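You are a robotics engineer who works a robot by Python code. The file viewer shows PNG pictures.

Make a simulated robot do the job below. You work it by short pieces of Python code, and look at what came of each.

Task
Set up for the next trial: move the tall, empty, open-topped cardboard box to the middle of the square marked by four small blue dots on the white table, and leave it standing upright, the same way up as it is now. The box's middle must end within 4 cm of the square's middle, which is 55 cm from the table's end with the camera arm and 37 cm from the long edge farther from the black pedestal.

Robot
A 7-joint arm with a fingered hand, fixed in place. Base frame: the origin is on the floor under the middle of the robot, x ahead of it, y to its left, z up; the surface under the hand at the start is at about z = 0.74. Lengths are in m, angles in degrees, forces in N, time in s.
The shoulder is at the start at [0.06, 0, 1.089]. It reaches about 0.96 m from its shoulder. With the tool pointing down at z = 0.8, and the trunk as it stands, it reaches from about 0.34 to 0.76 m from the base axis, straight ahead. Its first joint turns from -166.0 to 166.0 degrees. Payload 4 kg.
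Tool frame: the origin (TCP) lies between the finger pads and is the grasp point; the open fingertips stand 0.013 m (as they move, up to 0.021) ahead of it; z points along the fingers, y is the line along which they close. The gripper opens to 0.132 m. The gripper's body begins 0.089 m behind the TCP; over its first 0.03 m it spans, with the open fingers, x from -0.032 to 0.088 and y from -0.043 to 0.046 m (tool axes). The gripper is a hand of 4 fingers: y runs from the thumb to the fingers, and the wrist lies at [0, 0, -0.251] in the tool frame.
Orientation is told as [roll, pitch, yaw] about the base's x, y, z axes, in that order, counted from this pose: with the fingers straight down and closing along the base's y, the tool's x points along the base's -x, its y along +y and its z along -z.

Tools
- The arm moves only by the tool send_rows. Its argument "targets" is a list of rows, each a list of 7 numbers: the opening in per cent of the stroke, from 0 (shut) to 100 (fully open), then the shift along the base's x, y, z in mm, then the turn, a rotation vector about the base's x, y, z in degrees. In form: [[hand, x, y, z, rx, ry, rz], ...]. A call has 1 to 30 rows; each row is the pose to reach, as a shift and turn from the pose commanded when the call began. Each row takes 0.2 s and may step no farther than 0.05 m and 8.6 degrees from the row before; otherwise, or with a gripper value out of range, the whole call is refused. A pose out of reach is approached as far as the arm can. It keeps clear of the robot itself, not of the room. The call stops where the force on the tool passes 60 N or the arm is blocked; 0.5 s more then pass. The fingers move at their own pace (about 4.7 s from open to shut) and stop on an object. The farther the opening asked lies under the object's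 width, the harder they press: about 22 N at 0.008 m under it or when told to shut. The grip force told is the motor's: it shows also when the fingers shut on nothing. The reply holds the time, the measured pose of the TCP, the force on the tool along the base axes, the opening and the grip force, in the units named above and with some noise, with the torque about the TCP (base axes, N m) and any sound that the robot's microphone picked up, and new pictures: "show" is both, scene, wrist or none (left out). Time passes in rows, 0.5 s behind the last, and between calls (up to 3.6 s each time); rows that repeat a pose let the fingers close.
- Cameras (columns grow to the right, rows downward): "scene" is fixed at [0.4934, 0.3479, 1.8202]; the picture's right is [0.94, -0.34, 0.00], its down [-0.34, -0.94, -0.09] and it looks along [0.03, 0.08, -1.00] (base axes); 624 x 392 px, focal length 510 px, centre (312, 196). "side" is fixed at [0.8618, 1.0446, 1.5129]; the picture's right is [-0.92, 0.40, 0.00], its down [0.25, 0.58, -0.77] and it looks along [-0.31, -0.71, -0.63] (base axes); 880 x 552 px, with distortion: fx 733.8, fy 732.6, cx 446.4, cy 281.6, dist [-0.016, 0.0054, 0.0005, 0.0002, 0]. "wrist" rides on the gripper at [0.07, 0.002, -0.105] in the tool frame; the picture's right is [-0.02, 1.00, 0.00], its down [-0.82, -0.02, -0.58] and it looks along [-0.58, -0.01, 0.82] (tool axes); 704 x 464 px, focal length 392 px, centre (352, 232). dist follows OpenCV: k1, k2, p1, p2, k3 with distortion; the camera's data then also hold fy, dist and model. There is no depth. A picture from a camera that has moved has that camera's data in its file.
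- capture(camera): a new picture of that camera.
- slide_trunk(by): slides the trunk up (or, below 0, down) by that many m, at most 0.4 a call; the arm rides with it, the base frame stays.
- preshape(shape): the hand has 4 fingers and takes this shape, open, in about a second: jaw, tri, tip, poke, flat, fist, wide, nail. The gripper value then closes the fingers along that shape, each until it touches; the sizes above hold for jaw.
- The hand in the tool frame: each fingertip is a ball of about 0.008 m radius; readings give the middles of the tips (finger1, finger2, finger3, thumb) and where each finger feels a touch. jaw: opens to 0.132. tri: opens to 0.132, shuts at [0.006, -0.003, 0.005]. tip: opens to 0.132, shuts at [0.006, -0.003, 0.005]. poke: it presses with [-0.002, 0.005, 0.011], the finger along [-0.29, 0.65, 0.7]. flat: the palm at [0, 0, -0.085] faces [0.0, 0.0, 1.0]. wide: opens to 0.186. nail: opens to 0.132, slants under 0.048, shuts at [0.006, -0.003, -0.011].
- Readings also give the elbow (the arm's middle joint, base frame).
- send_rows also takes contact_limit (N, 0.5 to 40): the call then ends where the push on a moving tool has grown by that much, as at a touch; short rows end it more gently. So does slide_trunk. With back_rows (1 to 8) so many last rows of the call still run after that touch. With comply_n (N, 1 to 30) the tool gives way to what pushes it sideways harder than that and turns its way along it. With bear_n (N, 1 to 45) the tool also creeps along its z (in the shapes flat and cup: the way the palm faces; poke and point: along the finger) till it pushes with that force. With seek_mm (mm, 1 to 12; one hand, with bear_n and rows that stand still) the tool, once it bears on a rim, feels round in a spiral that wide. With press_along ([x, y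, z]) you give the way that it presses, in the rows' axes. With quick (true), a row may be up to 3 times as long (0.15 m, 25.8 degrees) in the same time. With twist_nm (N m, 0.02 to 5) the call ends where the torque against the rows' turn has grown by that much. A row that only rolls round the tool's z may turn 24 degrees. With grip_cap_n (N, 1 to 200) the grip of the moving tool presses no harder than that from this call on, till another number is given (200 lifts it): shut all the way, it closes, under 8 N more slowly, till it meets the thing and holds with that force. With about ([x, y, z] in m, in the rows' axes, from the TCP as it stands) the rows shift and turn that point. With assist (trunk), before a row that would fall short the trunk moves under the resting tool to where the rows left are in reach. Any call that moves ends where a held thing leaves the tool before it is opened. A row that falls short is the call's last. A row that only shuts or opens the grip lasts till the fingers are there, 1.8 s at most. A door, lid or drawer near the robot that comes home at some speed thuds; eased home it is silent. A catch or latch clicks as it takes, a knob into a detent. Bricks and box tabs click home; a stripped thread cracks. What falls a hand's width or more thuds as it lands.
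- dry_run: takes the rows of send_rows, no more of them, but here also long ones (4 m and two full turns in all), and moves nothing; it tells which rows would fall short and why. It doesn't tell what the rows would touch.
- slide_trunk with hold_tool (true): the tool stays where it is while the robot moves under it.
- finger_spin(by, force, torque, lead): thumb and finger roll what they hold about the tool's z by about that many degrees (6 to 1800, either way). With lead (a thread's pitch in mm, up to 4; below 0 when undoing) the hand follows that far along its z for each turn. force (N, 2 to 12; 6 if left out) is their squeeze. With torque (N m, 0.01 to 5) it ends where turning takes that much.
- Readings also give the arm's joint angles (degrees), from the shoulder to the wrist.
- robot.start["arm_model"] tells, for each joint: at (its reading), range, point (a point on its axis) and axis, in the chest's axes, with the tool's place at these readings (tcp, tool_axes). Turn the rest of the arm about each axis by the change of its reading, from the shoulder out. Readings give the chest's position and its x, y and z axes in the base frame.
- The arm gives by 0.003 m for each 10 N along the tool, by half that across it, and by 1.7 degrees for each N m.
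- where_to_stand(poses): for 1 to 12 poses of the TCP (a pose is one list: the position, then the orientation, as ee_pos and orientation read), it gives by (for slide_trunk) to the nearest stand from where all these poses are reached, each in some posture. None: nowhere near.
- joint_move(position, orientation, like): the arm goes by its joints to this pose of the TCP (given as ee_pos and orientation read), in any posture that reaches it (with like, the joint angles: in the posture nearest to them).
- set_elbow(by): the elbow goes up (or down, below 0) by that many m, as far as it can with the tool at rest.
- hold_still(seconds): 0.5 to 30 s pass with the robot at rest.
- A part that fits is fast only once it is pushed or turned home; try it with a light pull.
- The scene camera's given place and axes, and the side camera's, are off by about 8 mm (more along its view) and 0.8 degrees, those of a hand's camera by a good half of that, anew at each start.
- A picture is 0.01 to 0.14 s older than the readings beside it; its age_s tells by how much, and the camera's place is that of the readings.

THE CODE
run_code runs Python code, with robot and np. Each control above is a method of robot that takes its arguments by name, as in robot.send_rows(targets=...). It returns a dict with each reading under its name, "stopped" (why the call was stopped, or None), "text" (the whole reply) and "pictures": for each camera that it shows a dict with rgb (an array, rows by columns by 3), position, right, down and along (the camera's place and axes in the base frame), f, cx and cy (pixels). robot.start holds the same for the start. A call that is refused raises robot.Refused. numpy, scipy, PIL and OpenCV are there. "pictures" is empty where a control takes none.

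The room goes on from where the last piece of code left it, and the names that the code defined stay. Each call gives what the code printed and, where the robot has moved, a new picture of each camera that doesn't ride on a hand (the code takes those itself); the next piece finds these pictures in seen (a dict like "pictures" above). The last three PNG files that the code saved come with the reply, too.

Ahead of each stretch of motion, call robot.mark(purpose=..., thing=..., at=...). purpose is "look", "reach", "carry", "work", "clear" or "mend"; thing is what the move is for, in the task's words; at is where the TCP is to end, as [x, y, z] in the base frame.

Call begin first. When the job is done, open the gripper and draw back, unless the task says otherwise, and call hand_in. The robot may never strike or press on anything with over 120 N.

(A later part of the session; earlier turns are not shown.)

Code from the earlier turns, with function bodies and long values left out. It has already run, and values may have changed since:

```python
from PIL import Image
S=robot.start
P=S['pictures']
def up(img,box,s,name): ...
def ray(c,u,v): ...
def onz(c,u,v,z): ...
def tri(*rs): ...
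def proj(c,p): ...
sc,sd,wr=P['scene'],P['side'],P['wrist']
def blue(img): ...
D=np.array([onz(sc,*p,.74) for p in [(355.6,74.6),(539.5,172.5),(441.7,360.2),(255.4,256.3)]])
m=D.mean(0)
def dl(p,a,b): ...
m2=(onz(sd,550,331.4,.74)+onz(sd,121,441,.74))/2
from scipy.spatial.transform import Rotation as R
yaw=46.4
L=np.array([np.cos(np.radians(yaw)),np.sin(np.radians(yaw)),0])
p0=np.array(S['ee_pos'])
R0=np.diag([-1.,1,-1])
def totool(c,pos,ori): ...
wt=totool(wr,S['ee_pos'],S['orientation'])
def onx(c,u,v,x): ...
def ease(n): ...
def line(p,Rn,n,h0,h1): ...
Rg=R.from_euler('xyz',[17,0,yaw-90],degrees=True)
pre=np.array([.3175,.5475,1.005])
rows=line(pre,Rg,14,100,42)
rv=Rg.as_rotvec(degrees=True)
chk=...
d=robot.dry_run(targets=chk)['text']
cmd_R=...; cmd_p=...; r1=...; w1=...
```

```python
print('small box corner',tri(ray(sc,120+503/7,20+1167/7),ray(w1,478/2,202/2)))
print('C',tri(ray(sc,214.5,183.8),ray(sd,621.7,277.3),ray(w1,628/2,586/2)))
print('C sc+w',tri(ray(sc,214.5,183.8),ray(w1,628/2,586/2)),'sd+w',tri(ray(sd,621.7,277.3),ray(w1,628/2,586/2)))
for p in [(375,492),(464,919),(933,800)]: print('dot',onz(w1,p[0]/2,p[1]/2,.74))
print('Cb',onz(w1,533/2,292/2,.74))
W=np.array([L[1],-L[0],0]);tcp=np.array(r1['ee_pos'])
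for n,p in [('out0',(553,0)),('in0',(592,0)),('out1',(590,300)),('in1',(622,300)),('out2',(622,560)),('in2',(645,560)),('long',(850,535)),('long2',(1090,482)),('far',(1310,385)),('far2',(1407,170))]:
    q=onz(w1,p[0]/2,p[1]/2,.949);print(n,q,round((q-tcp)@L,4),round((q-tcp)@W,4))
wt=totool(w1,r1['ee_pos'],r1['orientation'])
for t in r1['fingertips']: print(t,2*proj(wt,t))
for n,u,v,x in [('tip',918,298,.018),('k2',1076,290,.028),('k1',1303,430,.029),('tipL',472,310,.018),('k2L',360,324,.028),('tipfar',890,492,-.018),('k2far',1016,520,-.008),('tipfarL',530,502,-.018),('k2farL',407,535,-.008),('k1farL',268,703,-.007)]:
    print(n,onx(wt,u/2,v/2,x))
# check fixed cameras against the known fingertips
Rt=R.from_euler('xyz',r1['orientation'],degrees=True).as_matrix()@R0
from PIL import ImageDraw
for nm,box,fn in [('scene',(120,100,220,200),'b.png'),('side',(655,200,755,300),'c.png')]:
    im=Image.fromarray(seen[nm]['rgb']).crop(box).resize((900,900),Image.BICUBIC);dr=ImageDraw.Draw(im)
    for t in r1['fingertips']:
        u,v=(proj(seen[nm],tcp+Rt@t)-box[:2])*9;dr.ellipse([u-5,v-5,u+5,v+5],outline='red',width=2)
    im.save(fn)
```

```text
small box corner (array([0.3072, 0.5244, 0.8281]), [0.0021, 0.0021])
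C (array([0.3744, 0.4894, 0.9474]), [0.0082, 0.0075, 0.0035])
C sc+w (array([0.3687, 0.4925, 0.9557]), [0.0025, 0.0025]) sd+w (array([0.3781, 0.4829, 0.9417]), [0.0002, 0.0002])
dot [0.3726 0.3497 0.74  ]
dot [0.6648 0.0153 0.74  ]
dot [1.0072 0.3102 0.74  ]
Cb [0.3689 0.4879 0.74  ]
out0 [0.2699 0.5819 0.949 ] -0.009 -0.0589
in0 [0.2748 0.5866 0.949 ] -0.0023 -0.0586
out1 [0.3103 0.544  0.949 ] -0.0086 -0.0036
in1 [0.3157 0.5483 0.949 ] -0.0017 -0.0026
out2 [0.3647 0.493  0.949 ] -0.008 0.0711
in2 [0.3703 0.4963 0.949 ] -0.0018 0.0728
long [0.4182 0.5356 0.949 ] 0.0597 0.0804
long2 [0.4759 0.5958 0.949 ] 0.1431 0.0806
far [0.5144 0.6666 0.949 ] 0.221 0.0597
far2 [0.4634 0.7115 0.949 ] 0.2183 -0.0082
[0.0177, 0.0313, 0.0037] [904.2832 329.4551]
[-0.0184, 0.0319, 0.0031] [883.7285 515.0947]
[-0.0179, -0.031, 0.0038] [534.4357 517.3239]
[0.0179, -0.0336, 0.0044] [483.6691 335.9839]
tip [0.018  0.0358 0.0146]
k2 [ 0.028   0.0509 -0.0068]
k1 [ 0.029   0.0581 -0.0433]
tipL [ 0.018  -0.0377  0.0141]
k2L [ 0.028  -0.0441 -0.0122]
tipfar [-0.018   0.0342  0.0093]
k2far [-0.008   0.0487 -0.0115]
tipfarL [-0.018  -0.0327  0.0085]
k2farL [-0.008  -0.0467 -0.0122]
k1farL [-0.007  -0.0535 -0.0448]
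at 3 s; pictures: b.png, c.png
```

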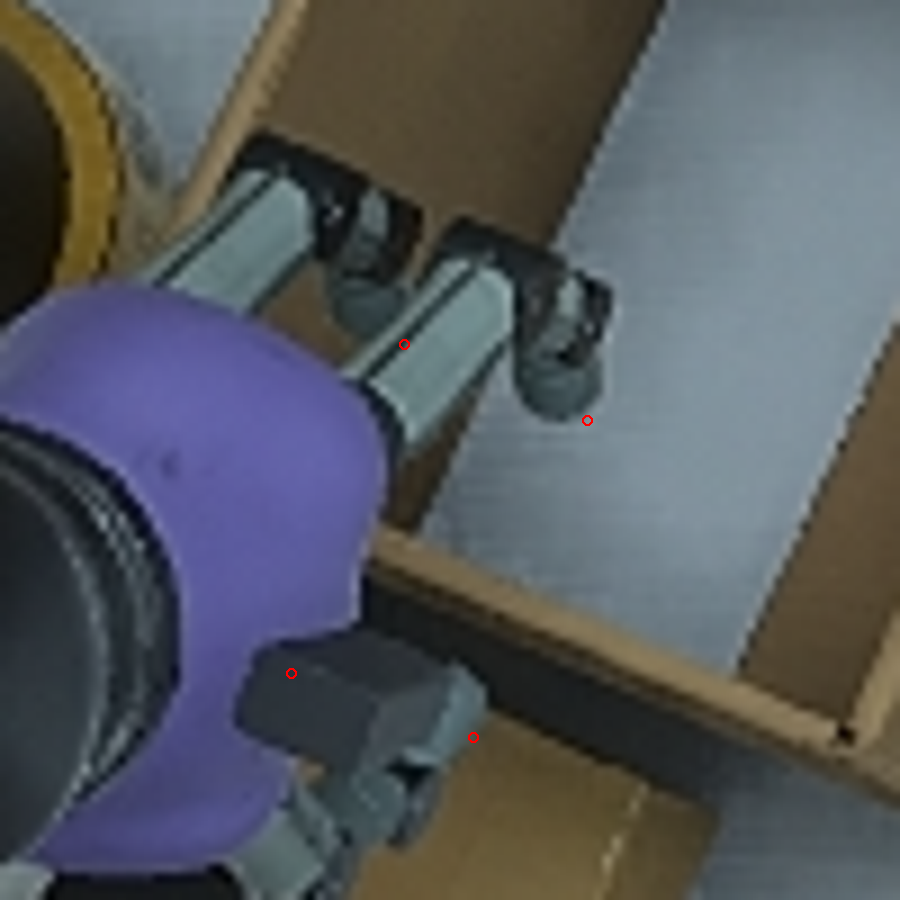

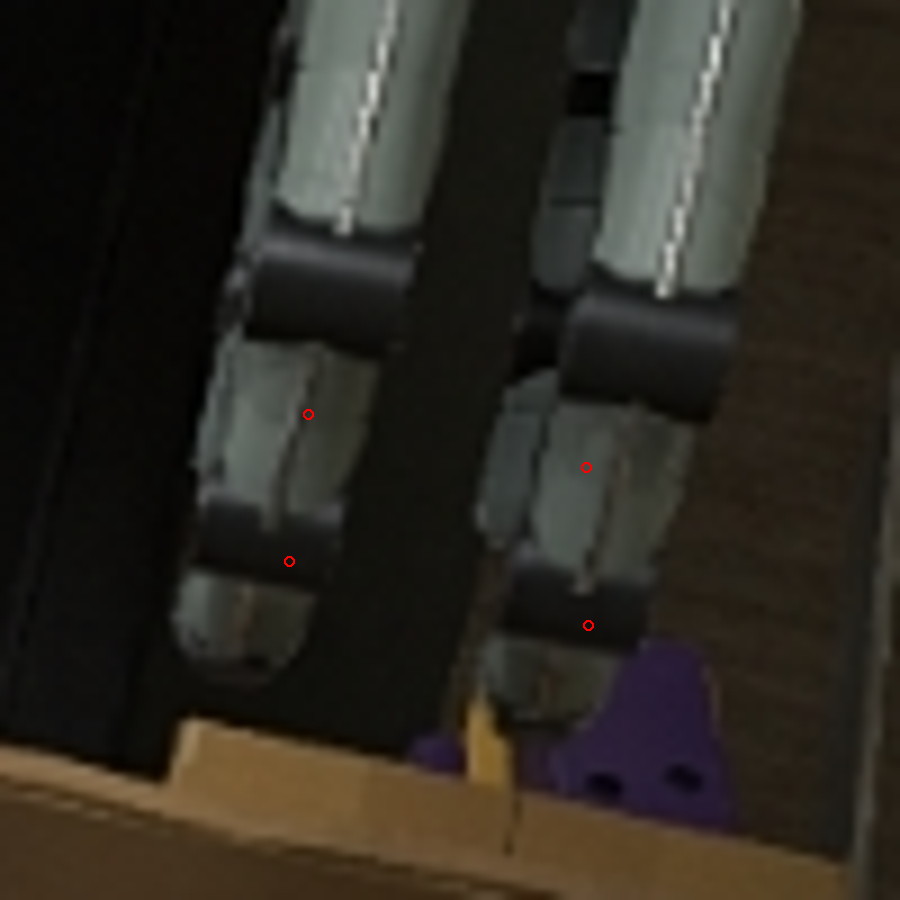

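```python
from scipy.optimize import least_squares
seen1=seen
def adj(c,x,Rt=None):
    t,r=x[:3],x[3:]
    if Rt is not None: t,r=Rt@t,Rt@r
    Q=R.from_rotvec(r).as_matrix();d=dict(c);d['position']=c['position']+t
    for k in('right','down','along'): d[k]=Q@c[k]
    return d
def Rtool(r): return R.from_euler('xyz',r['orientation'],degrees=True).as_matrix()@R0
def tips(r): return [np.array(r['ee_pos'])+Rtool(r)@t for t in r['fingertips']]
def boxpts(b,zt):
    cx,cy,a,l,w,h=b;Lx=np.array([np.cos(a),np.sin(a),0]);Wx=np.array([Lx[1],-Lx[0],0]);c=np.array([cx,cy,zt]);o={}
    for k,(i,j) in dict(A=(1,-1),B=(1,1),C=(-1,1),D=(-1,-1)).items():
        o[k+'b']=c+i*l/2*Lx+j*w/2*Wx;o[k]=o[k+'b']+[0,0,h]
    return o
def res(x):
    cs=adj(sc,x[0:6]);cd=adj(sd,x[6:12]);c0=adj(wr,x[12:18],Rtool(S));c1=adj(w1,x[12:18],Rtool(r1))
    zt=x[18];B=boxpts(x[19:25],zt);d=[np.r_[x[25+2*i:27+2*i],zt] for i in range(4)]
    T0,T1=tips(S),tips(r1)
    ob=[(cs,B['A'],(184,32.3),.7),(cs,B['B'],(268.3,68),.7),(cs,B['C'],(214.8,184),.7),(cs,B['D'],(129.3,146.5),.7),(cs,B['Bb'],(275.9,100.5),.7),(cs,B['Cb'],(233,195.5),.7),
    (cd,B['A'],(753.5,449),.8),(cd,B['B'],(585.5,404),.8),(cd,B['C'],(621.5,276.5),.8),(cd,B['D'],(760.3,306.3),.8),(cd,B['Bb'],(564.5,520.3),.8),
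    (cs,d[0],(255.4,256.3),.5),(cs,d[1],(441.7,360.2),.5),(cs,d[2],(539.5,172.5),.5),(cs,d[3],(355.6,74.6),.5),
    (cd,d[0],(550.1,331.4),.5),(cd,d[1],(309.8,257.6),.5),(cd,d[2],(121,441),.5),
    (c0,d[1],(116.5,234.4),1),(c0,d[2],(368.2,397),1),(c1,d[0],(187.7,246),1),(c1,d[1],(232,459.7),1),(c1,d[2],(466.5,400),1),
    (c1,B['C'],(313,293.5),2),
    (c0,T0[0],(603,147),4),(c0,T0[1],(566,245),3),(c0,T0[2],(147,256),3),(c0,T0[3],(107,160),4),
    (c1,T1[0],(459,149),4),(c1,T1[1],(445,246),3),(c1,T1[2],(265,251),3),(c1,T1[3],(236,155),4),
    (cs,T1[1],(120+560/9,100+382/9),1),(cs,T1[0],(120+368/9,100+298/9),1),
    (cd,T1[1],(655+237/9,200+625/9),1.5),(cd,T1[0],(655+548/9,200+680/9),1.5),
    (cd,T0[2],(430+158/8,90+568/8),1.5),(cd,T0[3],(430+345/8,90+530/8),1.5),(cd,T0[1],(430+541/8,90+1000/8),1.5),(cd,T0[0],(430+745/8,90+948/8),1.5)]
    e=[(proj(c,p)-uv)/s for c,p,uv,s in ob]
    for c,a,b,uv in [(c1,'C','D',(276.5,0)),(c1,'C','D',(295,150)),(c1,'C','B',(425,267.5)),(c1,'C','B',(545,241)),(c1,'A','B',(655,192.5)),(c1,'A','B',(703.5,85)),(c1,'C','Cb',(266.5,146))]:
        o,dd=ray(c,*uv);n=np.cross(B[a]-o,B[b]-o);e.append([n@dd/np.linalg.norm(n)*392/1.5])
    for i,k in((0,1),(6,1),(12,.6)): e+= [x[i:i+3]/(.006*k),x[i+3:i+6]/(np.radians(.5)*k)]
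    e.append([(zt-.74)/.005])
    return np.concatenate(e)
x0=np.r_[np.zeros(18),.74,.394,.627,np.radians(46.4),.222,.161,.21,.376,.354,.666,.018,1.004,.313,.712,.648]
so=least_squares(res,x0,x_scale=.01);X=so.x;sg=np.sqrt(np.diag(np.linalg.inv(so.jac.T@so.jac)))
print(so.cost,len(so.fun));print(X[:18].reshape(3,6));print('table',X[18],'box',X[19:25],np.degrees(X[21]),sg[18:25]);goal=X[25:].reshape(4,2).mean(0);print(X[25:].reshape(4,2),goal)
B=boxpts(X[19:25],X[18]);L=np.array([np.cos(X[21]),np.sin(X[21]),0]);W=np.array([L[1],-L[0],0])
wall=(B['C']+B['D'])/2+.0033*L;print('wall mid',wall,(wall-tcp)@L,(wall-tcp)@W)
for c,r_,ps in [(w1,r1,[('k2',1076,290,.028),('k1',1303,430,.029),('k2far',1016,520,-.008),('k2farL',407,535,-.008),('k1farL',268,703,-.007),('prox_in',1105,800,.018),('prox_in',1135,600,.018),('proxfar_in',1032,880,-.018),('proxfar_in',1055,770,-.018)])]:
    wt=totool(adj(c,X[12:18],Rtool(r_)),r_['ee_pos'],r_['orientation'])
    for n,u,v,x in ps: print(n,onx(wt,u/2,v/2,x))
```

```text
18.026071992782263 106
[[-0.0014 -0.007  -0.0002 -0.0025 -0.0046  0.002 ]
 [-0.0011  0.0019  0.0033 -0.0035  0.0051 -0.0022]
 [-0.0039 -0.0004  0.0019  0.0016 -0.0031  0.0035]]
table 0.7421616398193538 box [0.3904 0.6209 0.8067 0.2231 0.1631 0.2078] 46.22122538373512 [0.0017 0.0006 0.0006 0.0032 0.0009 0.0008 0.0015]
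[[0.3737 0.3472]
 [0.6635 0.0135]
 [1.0022 0.3058]
 [0.7078 0.6405]] [0.6868 0.3267]
wall mid [0.3155 0.5427 0.9499] -0.005917258168788534 0.001132290412408397
k2 [ 0.028   0.0454 -0.0148]
k1 [ 0.029   0.0519 -0.0477]
k2far [-0.008   0.0454 -0.0149]
k2farL [-0.008  -0.045  -0.0154]
k1farL [-0.007  -0.0514 -0.0462]
prox_in [ 0.018   0.0268 -0.0748]
prox_in [ 0.018   0.0368 -0.0567]
proxfar_in [-0.018   0.0339 -0.0622]
proxfar_in [-0.018   0.041  -0.0493]
at 3 s; pictures: none, as the robot has not moved
```

```python
yaw=np.degrees(X[21]);Rg=R.from_euler('xyz',[17.3,0,yaw-90],degrees=True)
g=wall-.002*L;g[2]=.883
r=robot.send_rows(targets=line(g,Rg,9,42,34),show='wrist');print(r['text']);cmd_p=g;cmd_R=Rg;r2=r
up(r['pictures']['wrist']['rgb'],(0,0,704,464),2,'a.png')
```

```text
t: 6.3
ee_pos: [0.3157, 0.54, 0.8838]
orientation: [17.2, 0.1, -43.7]
force: [0.2, -0.4, 0.2]
torque: [-0.02, 0.02, 0.02]
gripper_width: 0.0454
gripper_force: 0.0
shape: jaw
fingertips: [[0.0183, 0.0309, 0.0053], [-0.0176, 0.0302, 0.0056], [-0.0176, -0.0303, 0.005], [0.0173, -0.029, 0.0054]]
joint angles: [-69.6, 41.7, -3.3, 95.1, -8.4, 27.3, 28.1]
elbow: [0.1597, 0.2551, 1.3413]
joints allow a turn about the tool's z of: [200.0, -240.0]
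trunk travel left (down, up): [-0.534, 0.056]
chest position: [-0.0005, 0.0006, 1.0896]
chest axes: [[1.0, -0.0006, -0.0001], [0.0006, 1.0, -0.0001], [0.0001, 0.0001, 1.0]]
at 6 s; pictures: scene, side, a.png
```

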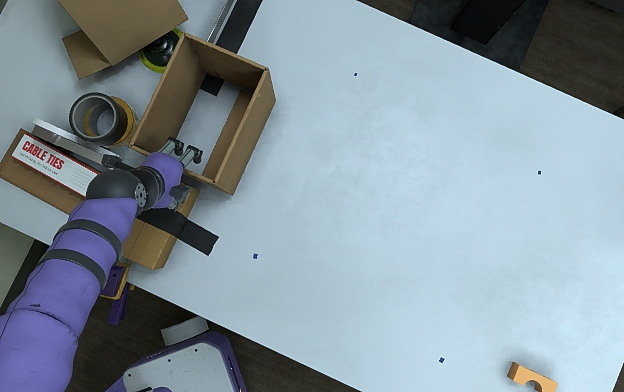

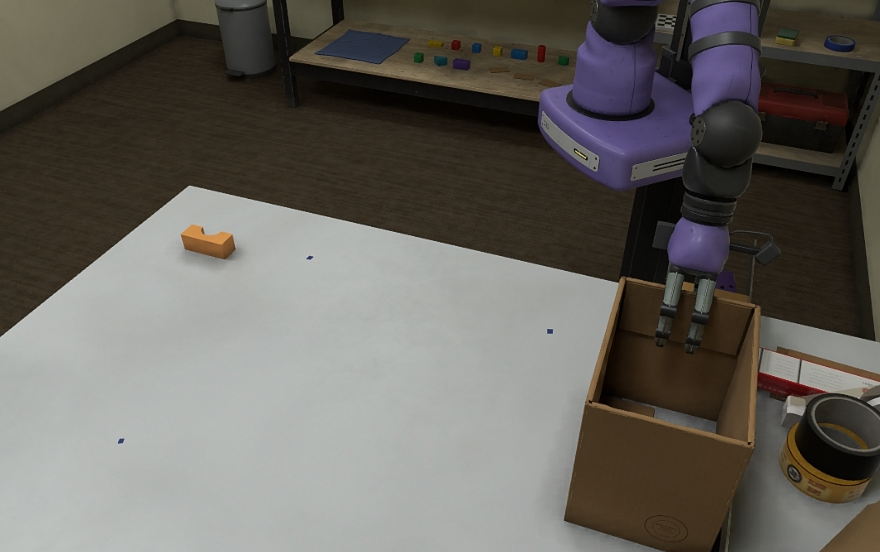

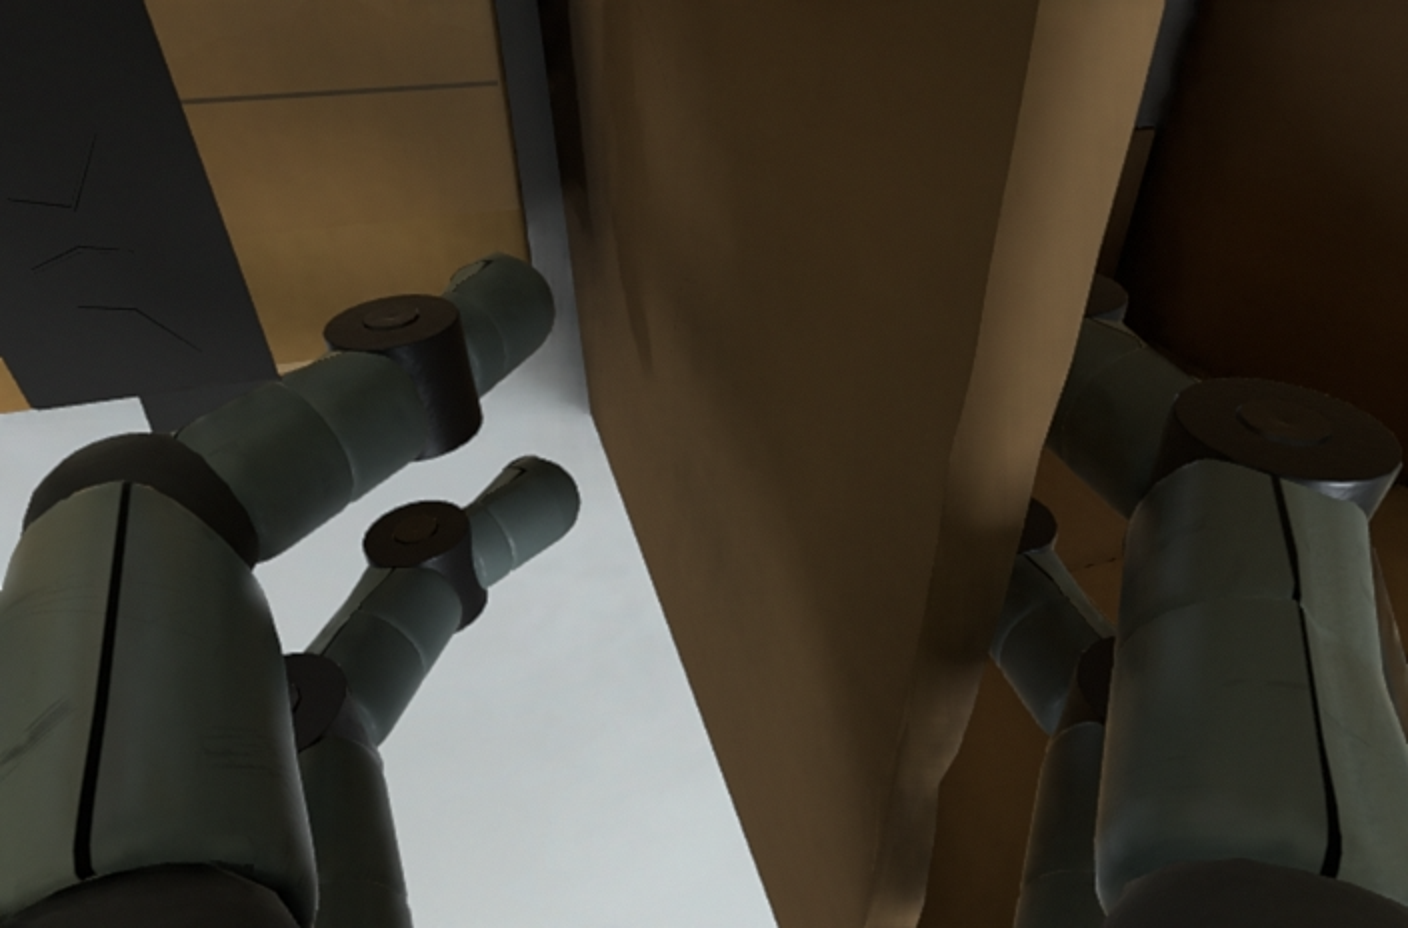

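```python
r=robot.send_rows(targets=[[0,0,0,0,0,0,0]],grip_cap_n=20,show='wrist');print(r['text']);r3=r
w3=robot.capture(camera='wrist')['pictures']['wrist']
up(w3['rgb'],(0,0,704,464),2,'a.png')
```

```text
t: 8.8
ee_pos: [0.3143, 0.5407, 0.8833]
orientation: [17.1, 0.1, -43.7]
force: [0.3, 0.0, 0.4]
mean force: [0.09, -0.03, 0.09]
torque: [-0.07, 0.08, -0.01]
gripper_width: 0.0053
gripper_force: 20.1
shape: jaw
fingertips: [[0.0184, 0.0102, 0.0046], [-0.0182, 0.0106, 0.0043], [-0.0182, -0.0066, 0.0044], [0.0183, -0.0054, 0.0031]]
touch: [[0.0174, 0.0058, 0.0031], [-0.0174, 0.006, 0.003], [-0.0181, -0.0016, 0.0051], [0.0184, -0.0021, 0.005]]
joint angles: [-69.5, 41.9, -3.2, 94.9, -8.3, 27.5, 28.0]
elbow: [0.1573, 0.2583, 1.3401]
joints allow a turn about the tool's z of: [200.0, -240.0]
trunk travel left (down, up): [-0.534, 0.056]
chest position: [-0.0004, 0.0006, 1.0896]
chest axes: [[1.0, -0.0001, -0.0002], [0.0001, 1.0, -0.0002], [0.0002, 0.0002, 1.0]]
at 9 s; pictures: scene, side, a.png
```

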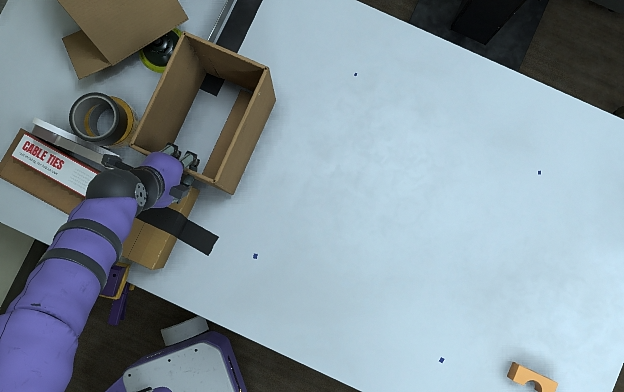

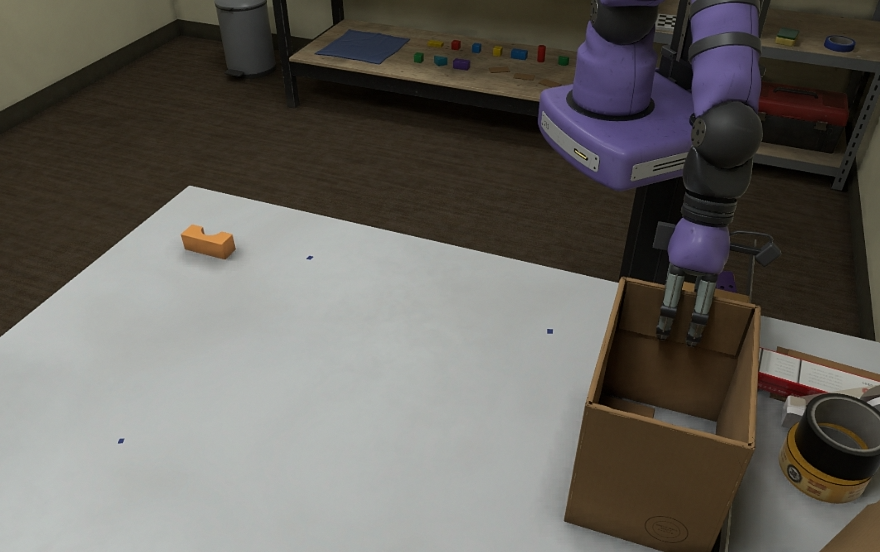

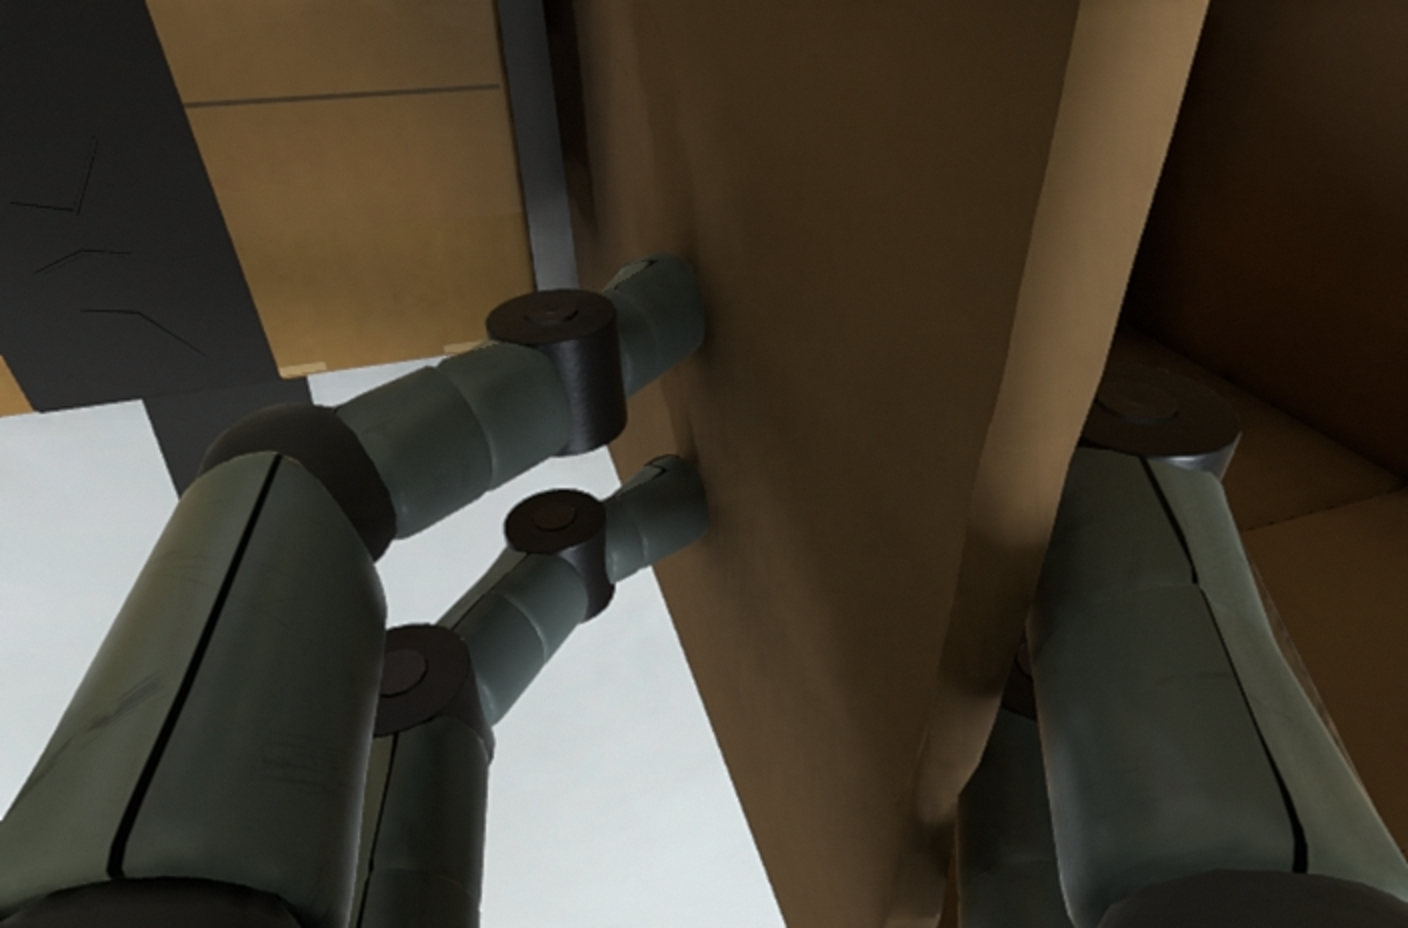

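```python
shift=np.r_[goal-X[19:21],0];place=g+shift
robot.mark(purpose='carry',thing='tall open-topped cardboard box',at=[float(v) for v in place])
upp=g+[0,0,.05]+.012*W+.003*L
r=robot.send_rows(targets=line(upp,Rg,6,0,0),show='wrist');print(r['text']);cmd_p=upp;r4=r
up(r['pictures']['wrist']['rgb'],(0,0,704,464),1,'a.png')
cs,cd=adj(sc,X[:6]),adj(sd,X[6:12])
def overlay(off):
    for nm,c,fn in(('scene',cs,'b.png'),('side',cd,'c.png')):
        im=Image.fromarray(robot.capture(camera=nm)['pictures'][nm]['rgb']);im=im.resize((im.width*2,im.height*2),Image.BICUBIC);dr=ImageDraw.Draw(im)
        for k,p in B.items():
            u,v=proj(c,p+off)*2;dr.ellipse([u-4,v-4,u+4,v+4],outline='red' if len(k)==1 else 'lime')
        im.save(fn)
overlay(upp-g)
```

```text
t: 10.6
ee_pos: [0.3271, 0.5355, 0.9343]
orientation: [17.0, 0.1, -43.7]
force: [0.3, -0.6, -1.6]
torque: [-0.05, 0.14, 0.01]
gripper_width: 0.0053
gripper_force: 20.3
shape: jaw
fingertips: [[0.0184, 0.0102, 0.0046], [-0.0182, 0.0106, 0.0043], [-0.0182, -0.0066, 0.0044], [0.0183, -0.0054, 0.0031]]
touch: [[0.0182, 0.0072, 0.0029], [-0.018, 0.0062, 0.0031], [-0.0173, -0.0019, 0.0063], [0.018, -0.0016, 0.0053]]
joint angles: [-67.4, 37.0, -2.0, 93.7, -7.8, 33.4, 25.6]
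elbow: [0.1586, 0.2327, 1.3637]
joints allow a turn about the tool's z of: [190.0, -240.0]
trunk travel left (down, up): [-0.534, 0.056]
chest position: [-0.0005, 0.0006, 1.0896]
chest axes: [[1.0, 0.0001, -0.0002], [-0.0001, 1.0, -0.0002], [0.0002, 0.0002, 1.0]]
at 11 s; pictures: scene, side, a.png, b.png, c.png
```

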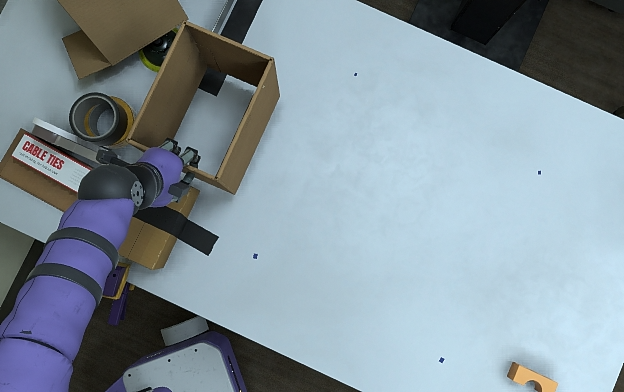

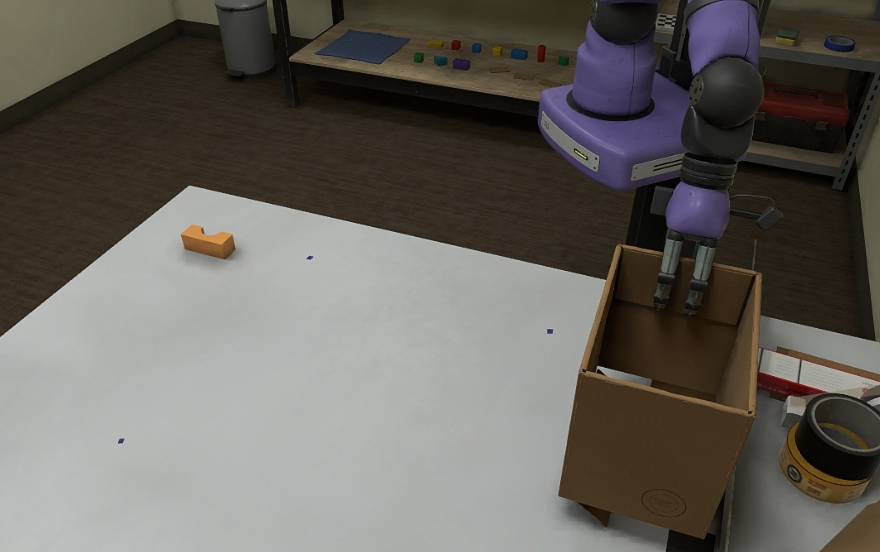

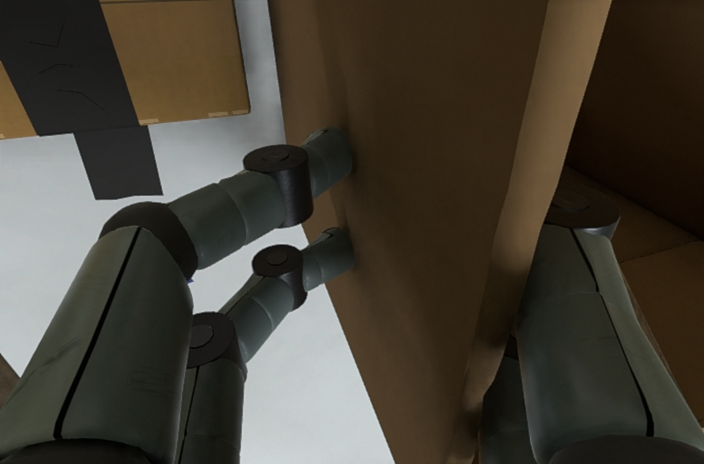

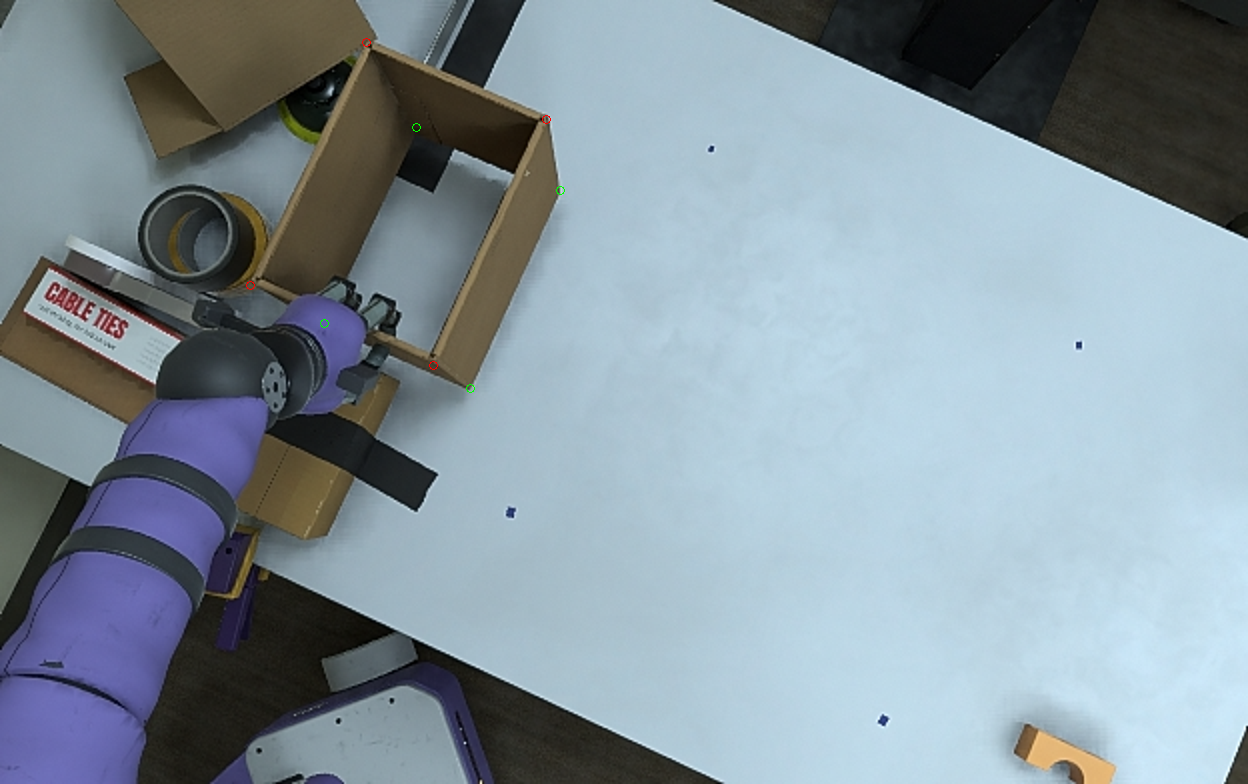

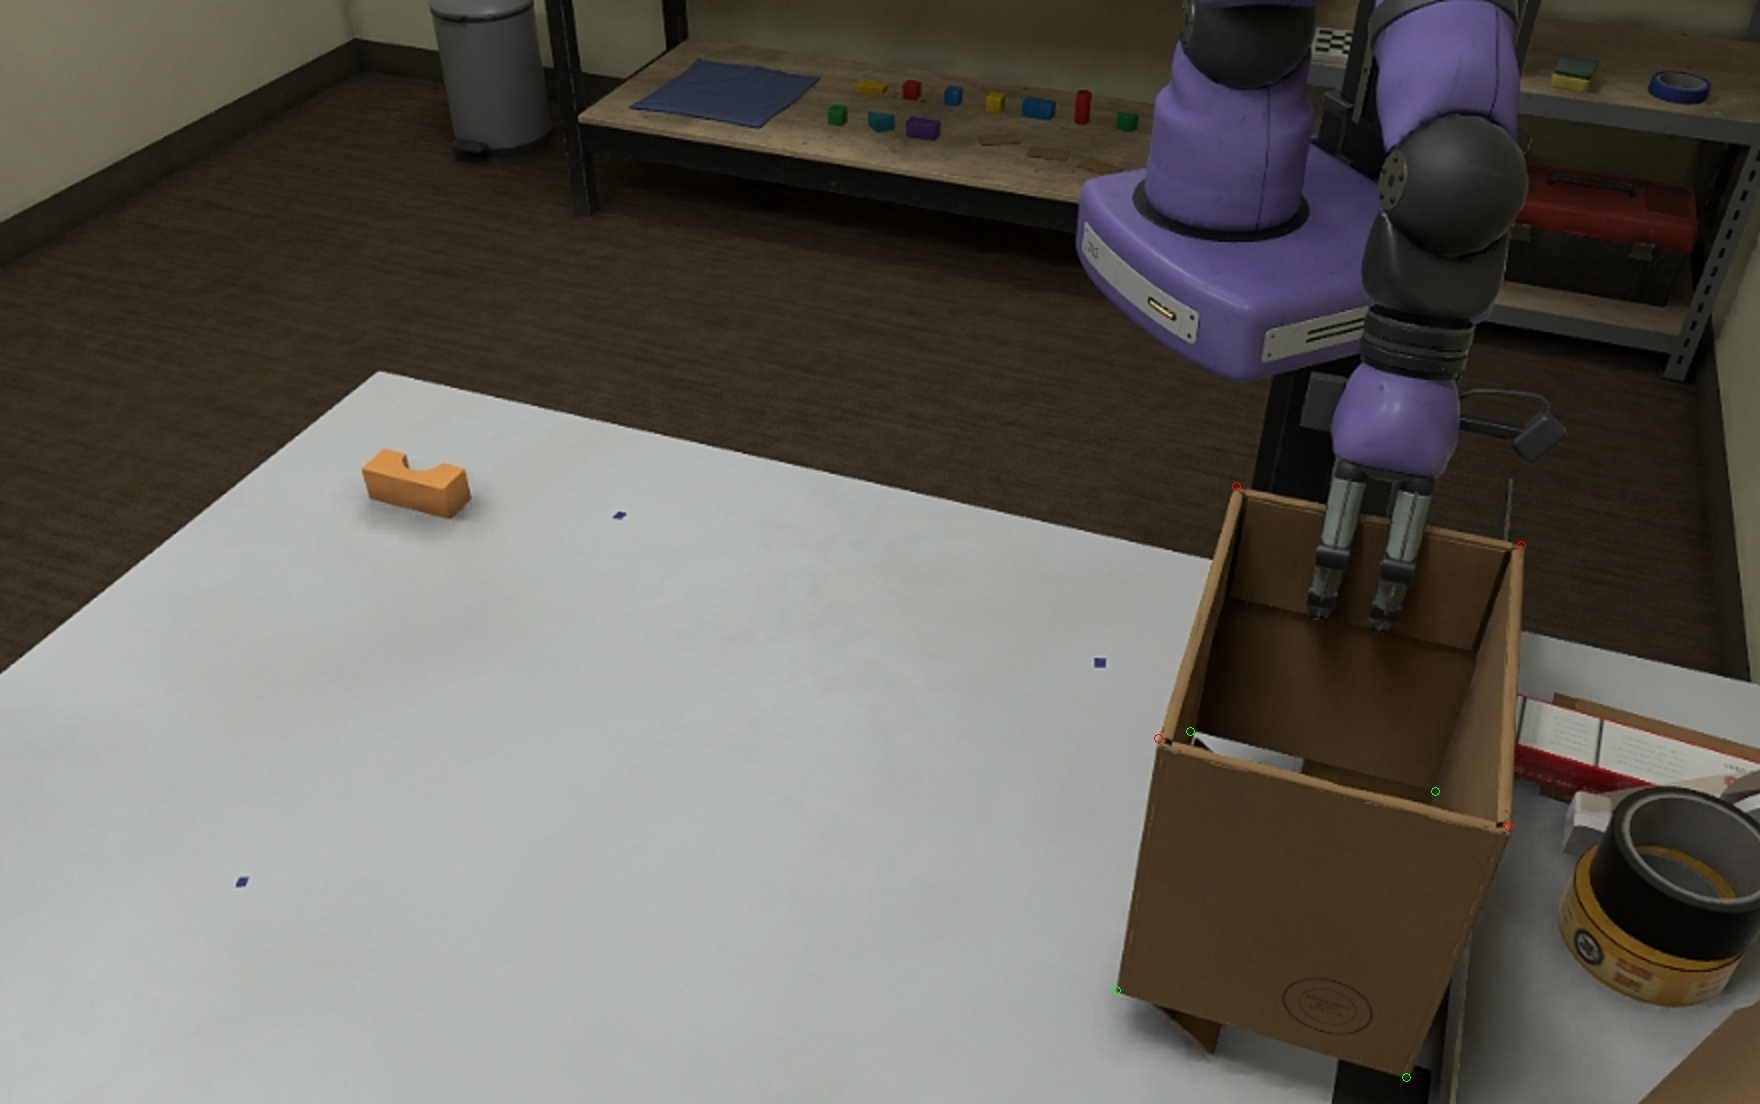

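```python
off=np.array(r4['ee_pos'])-np.array(r3['ee_pos'])
hb=B['Bb']+off
for back in (0,.004,.008):
    o,d=ray(cd,1213/2,1054/2);q=o+d*((hb-back*L-o)@L)/(d@L);v=q-hb
    print(back,q,'inward',-v@W,'down',-v[2],'len',np.hypot(v@W,v[2]),'angle',np.degrees(np.arctan2(-v[2],-v@W)))
q=onz(cs,120+842/7,20+495/7,.745);print('flap length at start',(B['Bb']-q)@W)
up(np.clip(seen['side']['rgb']*1.4,0,255).astype(np.uint8),(540,340,780,552),5,'a.png')
```

```text
0 [0.4949 0.6824 0.7629] inward 0.06147265189084195 down 0.030234944933152486 len 0.06850575760914843 angle 26.189981860664368
0.004 [0.4921 0.6795 0.7571] inward 0.06156714804964348 down 0.03607407193079737 len 0.07135721676631637 angle 30.36733986552565
0.008 [0.4892 0.6767 0.7512] inward 0.06166164420844498 down 0.04191319892844214 len 0.07455786082569711 angle 34.20507759901347
flap length at start 0.07880114917713539
at 11 s; pictures: a.png
```

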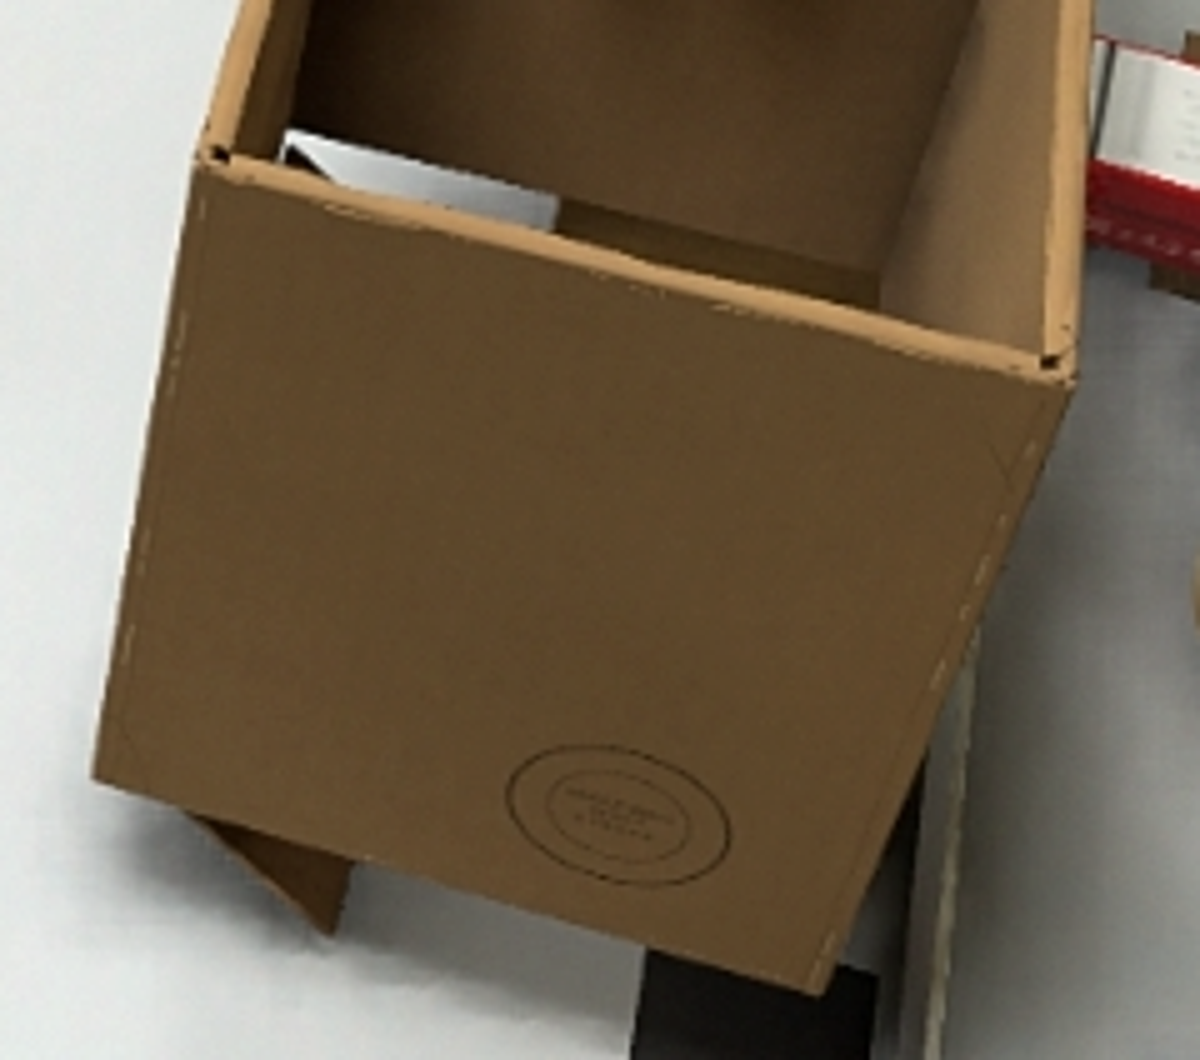

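```python
place=g+shift-.002*L
end=place+[0,0,.008];n=18;rows=[]
for i,s in enumerate(ease(n)):
    t=np.clip(((i+1)/n-.4)/.6,0,1);sz=t*t*(3-2*t);dv=(end-cmd_p)*1000
    rows.append([0,float(dv[0]*s),float(dv[1]*s),float(dv[2]*sz),0,0,0])
r=robot.send_rows(targets=rows);print(r['text']);cmd_p=end
if not r['stopped'] and r['force'][2]<1.5:
    r=robot.send_rows(targets=[[0,0,0,z,0,0,0] for z in(-4,-7,-9)],contact_limit=3,show='wrist');print(r['text'])
    up(r['pictures']['wrist']['rgb'],(0,0,704,464),1,'a.png')
r5=r
overlay(shift)
```

```text
t: 14.7
ee_pos: [0.6089, 0.2451, 0.8926]
orientation: [17.2, 0.0, -43.6]
force: [-0.5, 0.7, -0.7]
torque: [-0.14, 0.08, -0.01]
gripper_width: 0.0051
gripper_force: 19.7
shape: jaw
fingertips: [[0.0184, 0.0102, 0.0046], [-0.0182, 0.0106, 0.0043], [-0.0179, -0.0057, 0.0039], [0.0179, -0.0078, 0.0048]]
touch: [[0.0174, 0.005, 0.0036], [-0.0185, 0.005, 0.0032], [-0.0183, -0.0023, 0.0044], [0.0186, -0.0022, 0.005]]
joint angles: [-13.2, 42.2, 11.3, 93.6, -0.6, 29.1, -25.3]
elbow: [0.3278, 0.0673, 1.3376]
joints allow a turn about the tool's z of: [240.0, -190.0]
trunk travel left (down, up): [-0.534, 0.056]
chest position: [0.0004, 0.0006, 1.0898]
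chest axes: [[1.0, 0.0001, -0.0002], [-0.0001, 1.0, -0.0001], [0.0002, 0.0001, 1.0]]
heard: thud
t: 15.7
ee_pos: [0.6107, 0.2449, 0.8917]
orientation: [17.2, 0.0, -43.6]
force: [0.3, 0.2, 1.4]
torque: [-0.11, 0.08, 0.0]
gripper_width: 0.0051
gripper_force: 20.6
shape: jaw
fingertips: [[0.0184, 0.0102, 0.0046], [-0.0182, 0.0106, 0.0043], [-0.0179, -0.0057, 0.0039], [0.0179, -0.0078, 0.0048]]
touch: [[0.018, 0.0054, 0.0025], [-0.0175, 0.0058, 0.0032], [-0.0185, -0.0028, 0.0045], [0.0176, -0.0018, 0.0051]]
joint angles: [-13.3, 42.3, 11.3, 93.5, -0.6, 29.2, -25.3]
elbow: [0.3272, 0.0714, 1.3387]
joints allow a turn about the tool's z of: [240.0, -190.0]
trunk travel left (down, up): [-0.534, 0.056]
chest position: [0.0004, 0.0005, 1.0898]
chest axes: [[1.0, 0.0001, -0.0001], [-0.0001, 1.0, -0.0001], [0.0001, 0.0001, 1.0]]
stopped in row 2: the force on the tool changed by as much as was asked; the commanded pose now lies on the row's line, as far along as the tool got
at 16 s; pictures: scene, side, a.png, b.png, c.png
```

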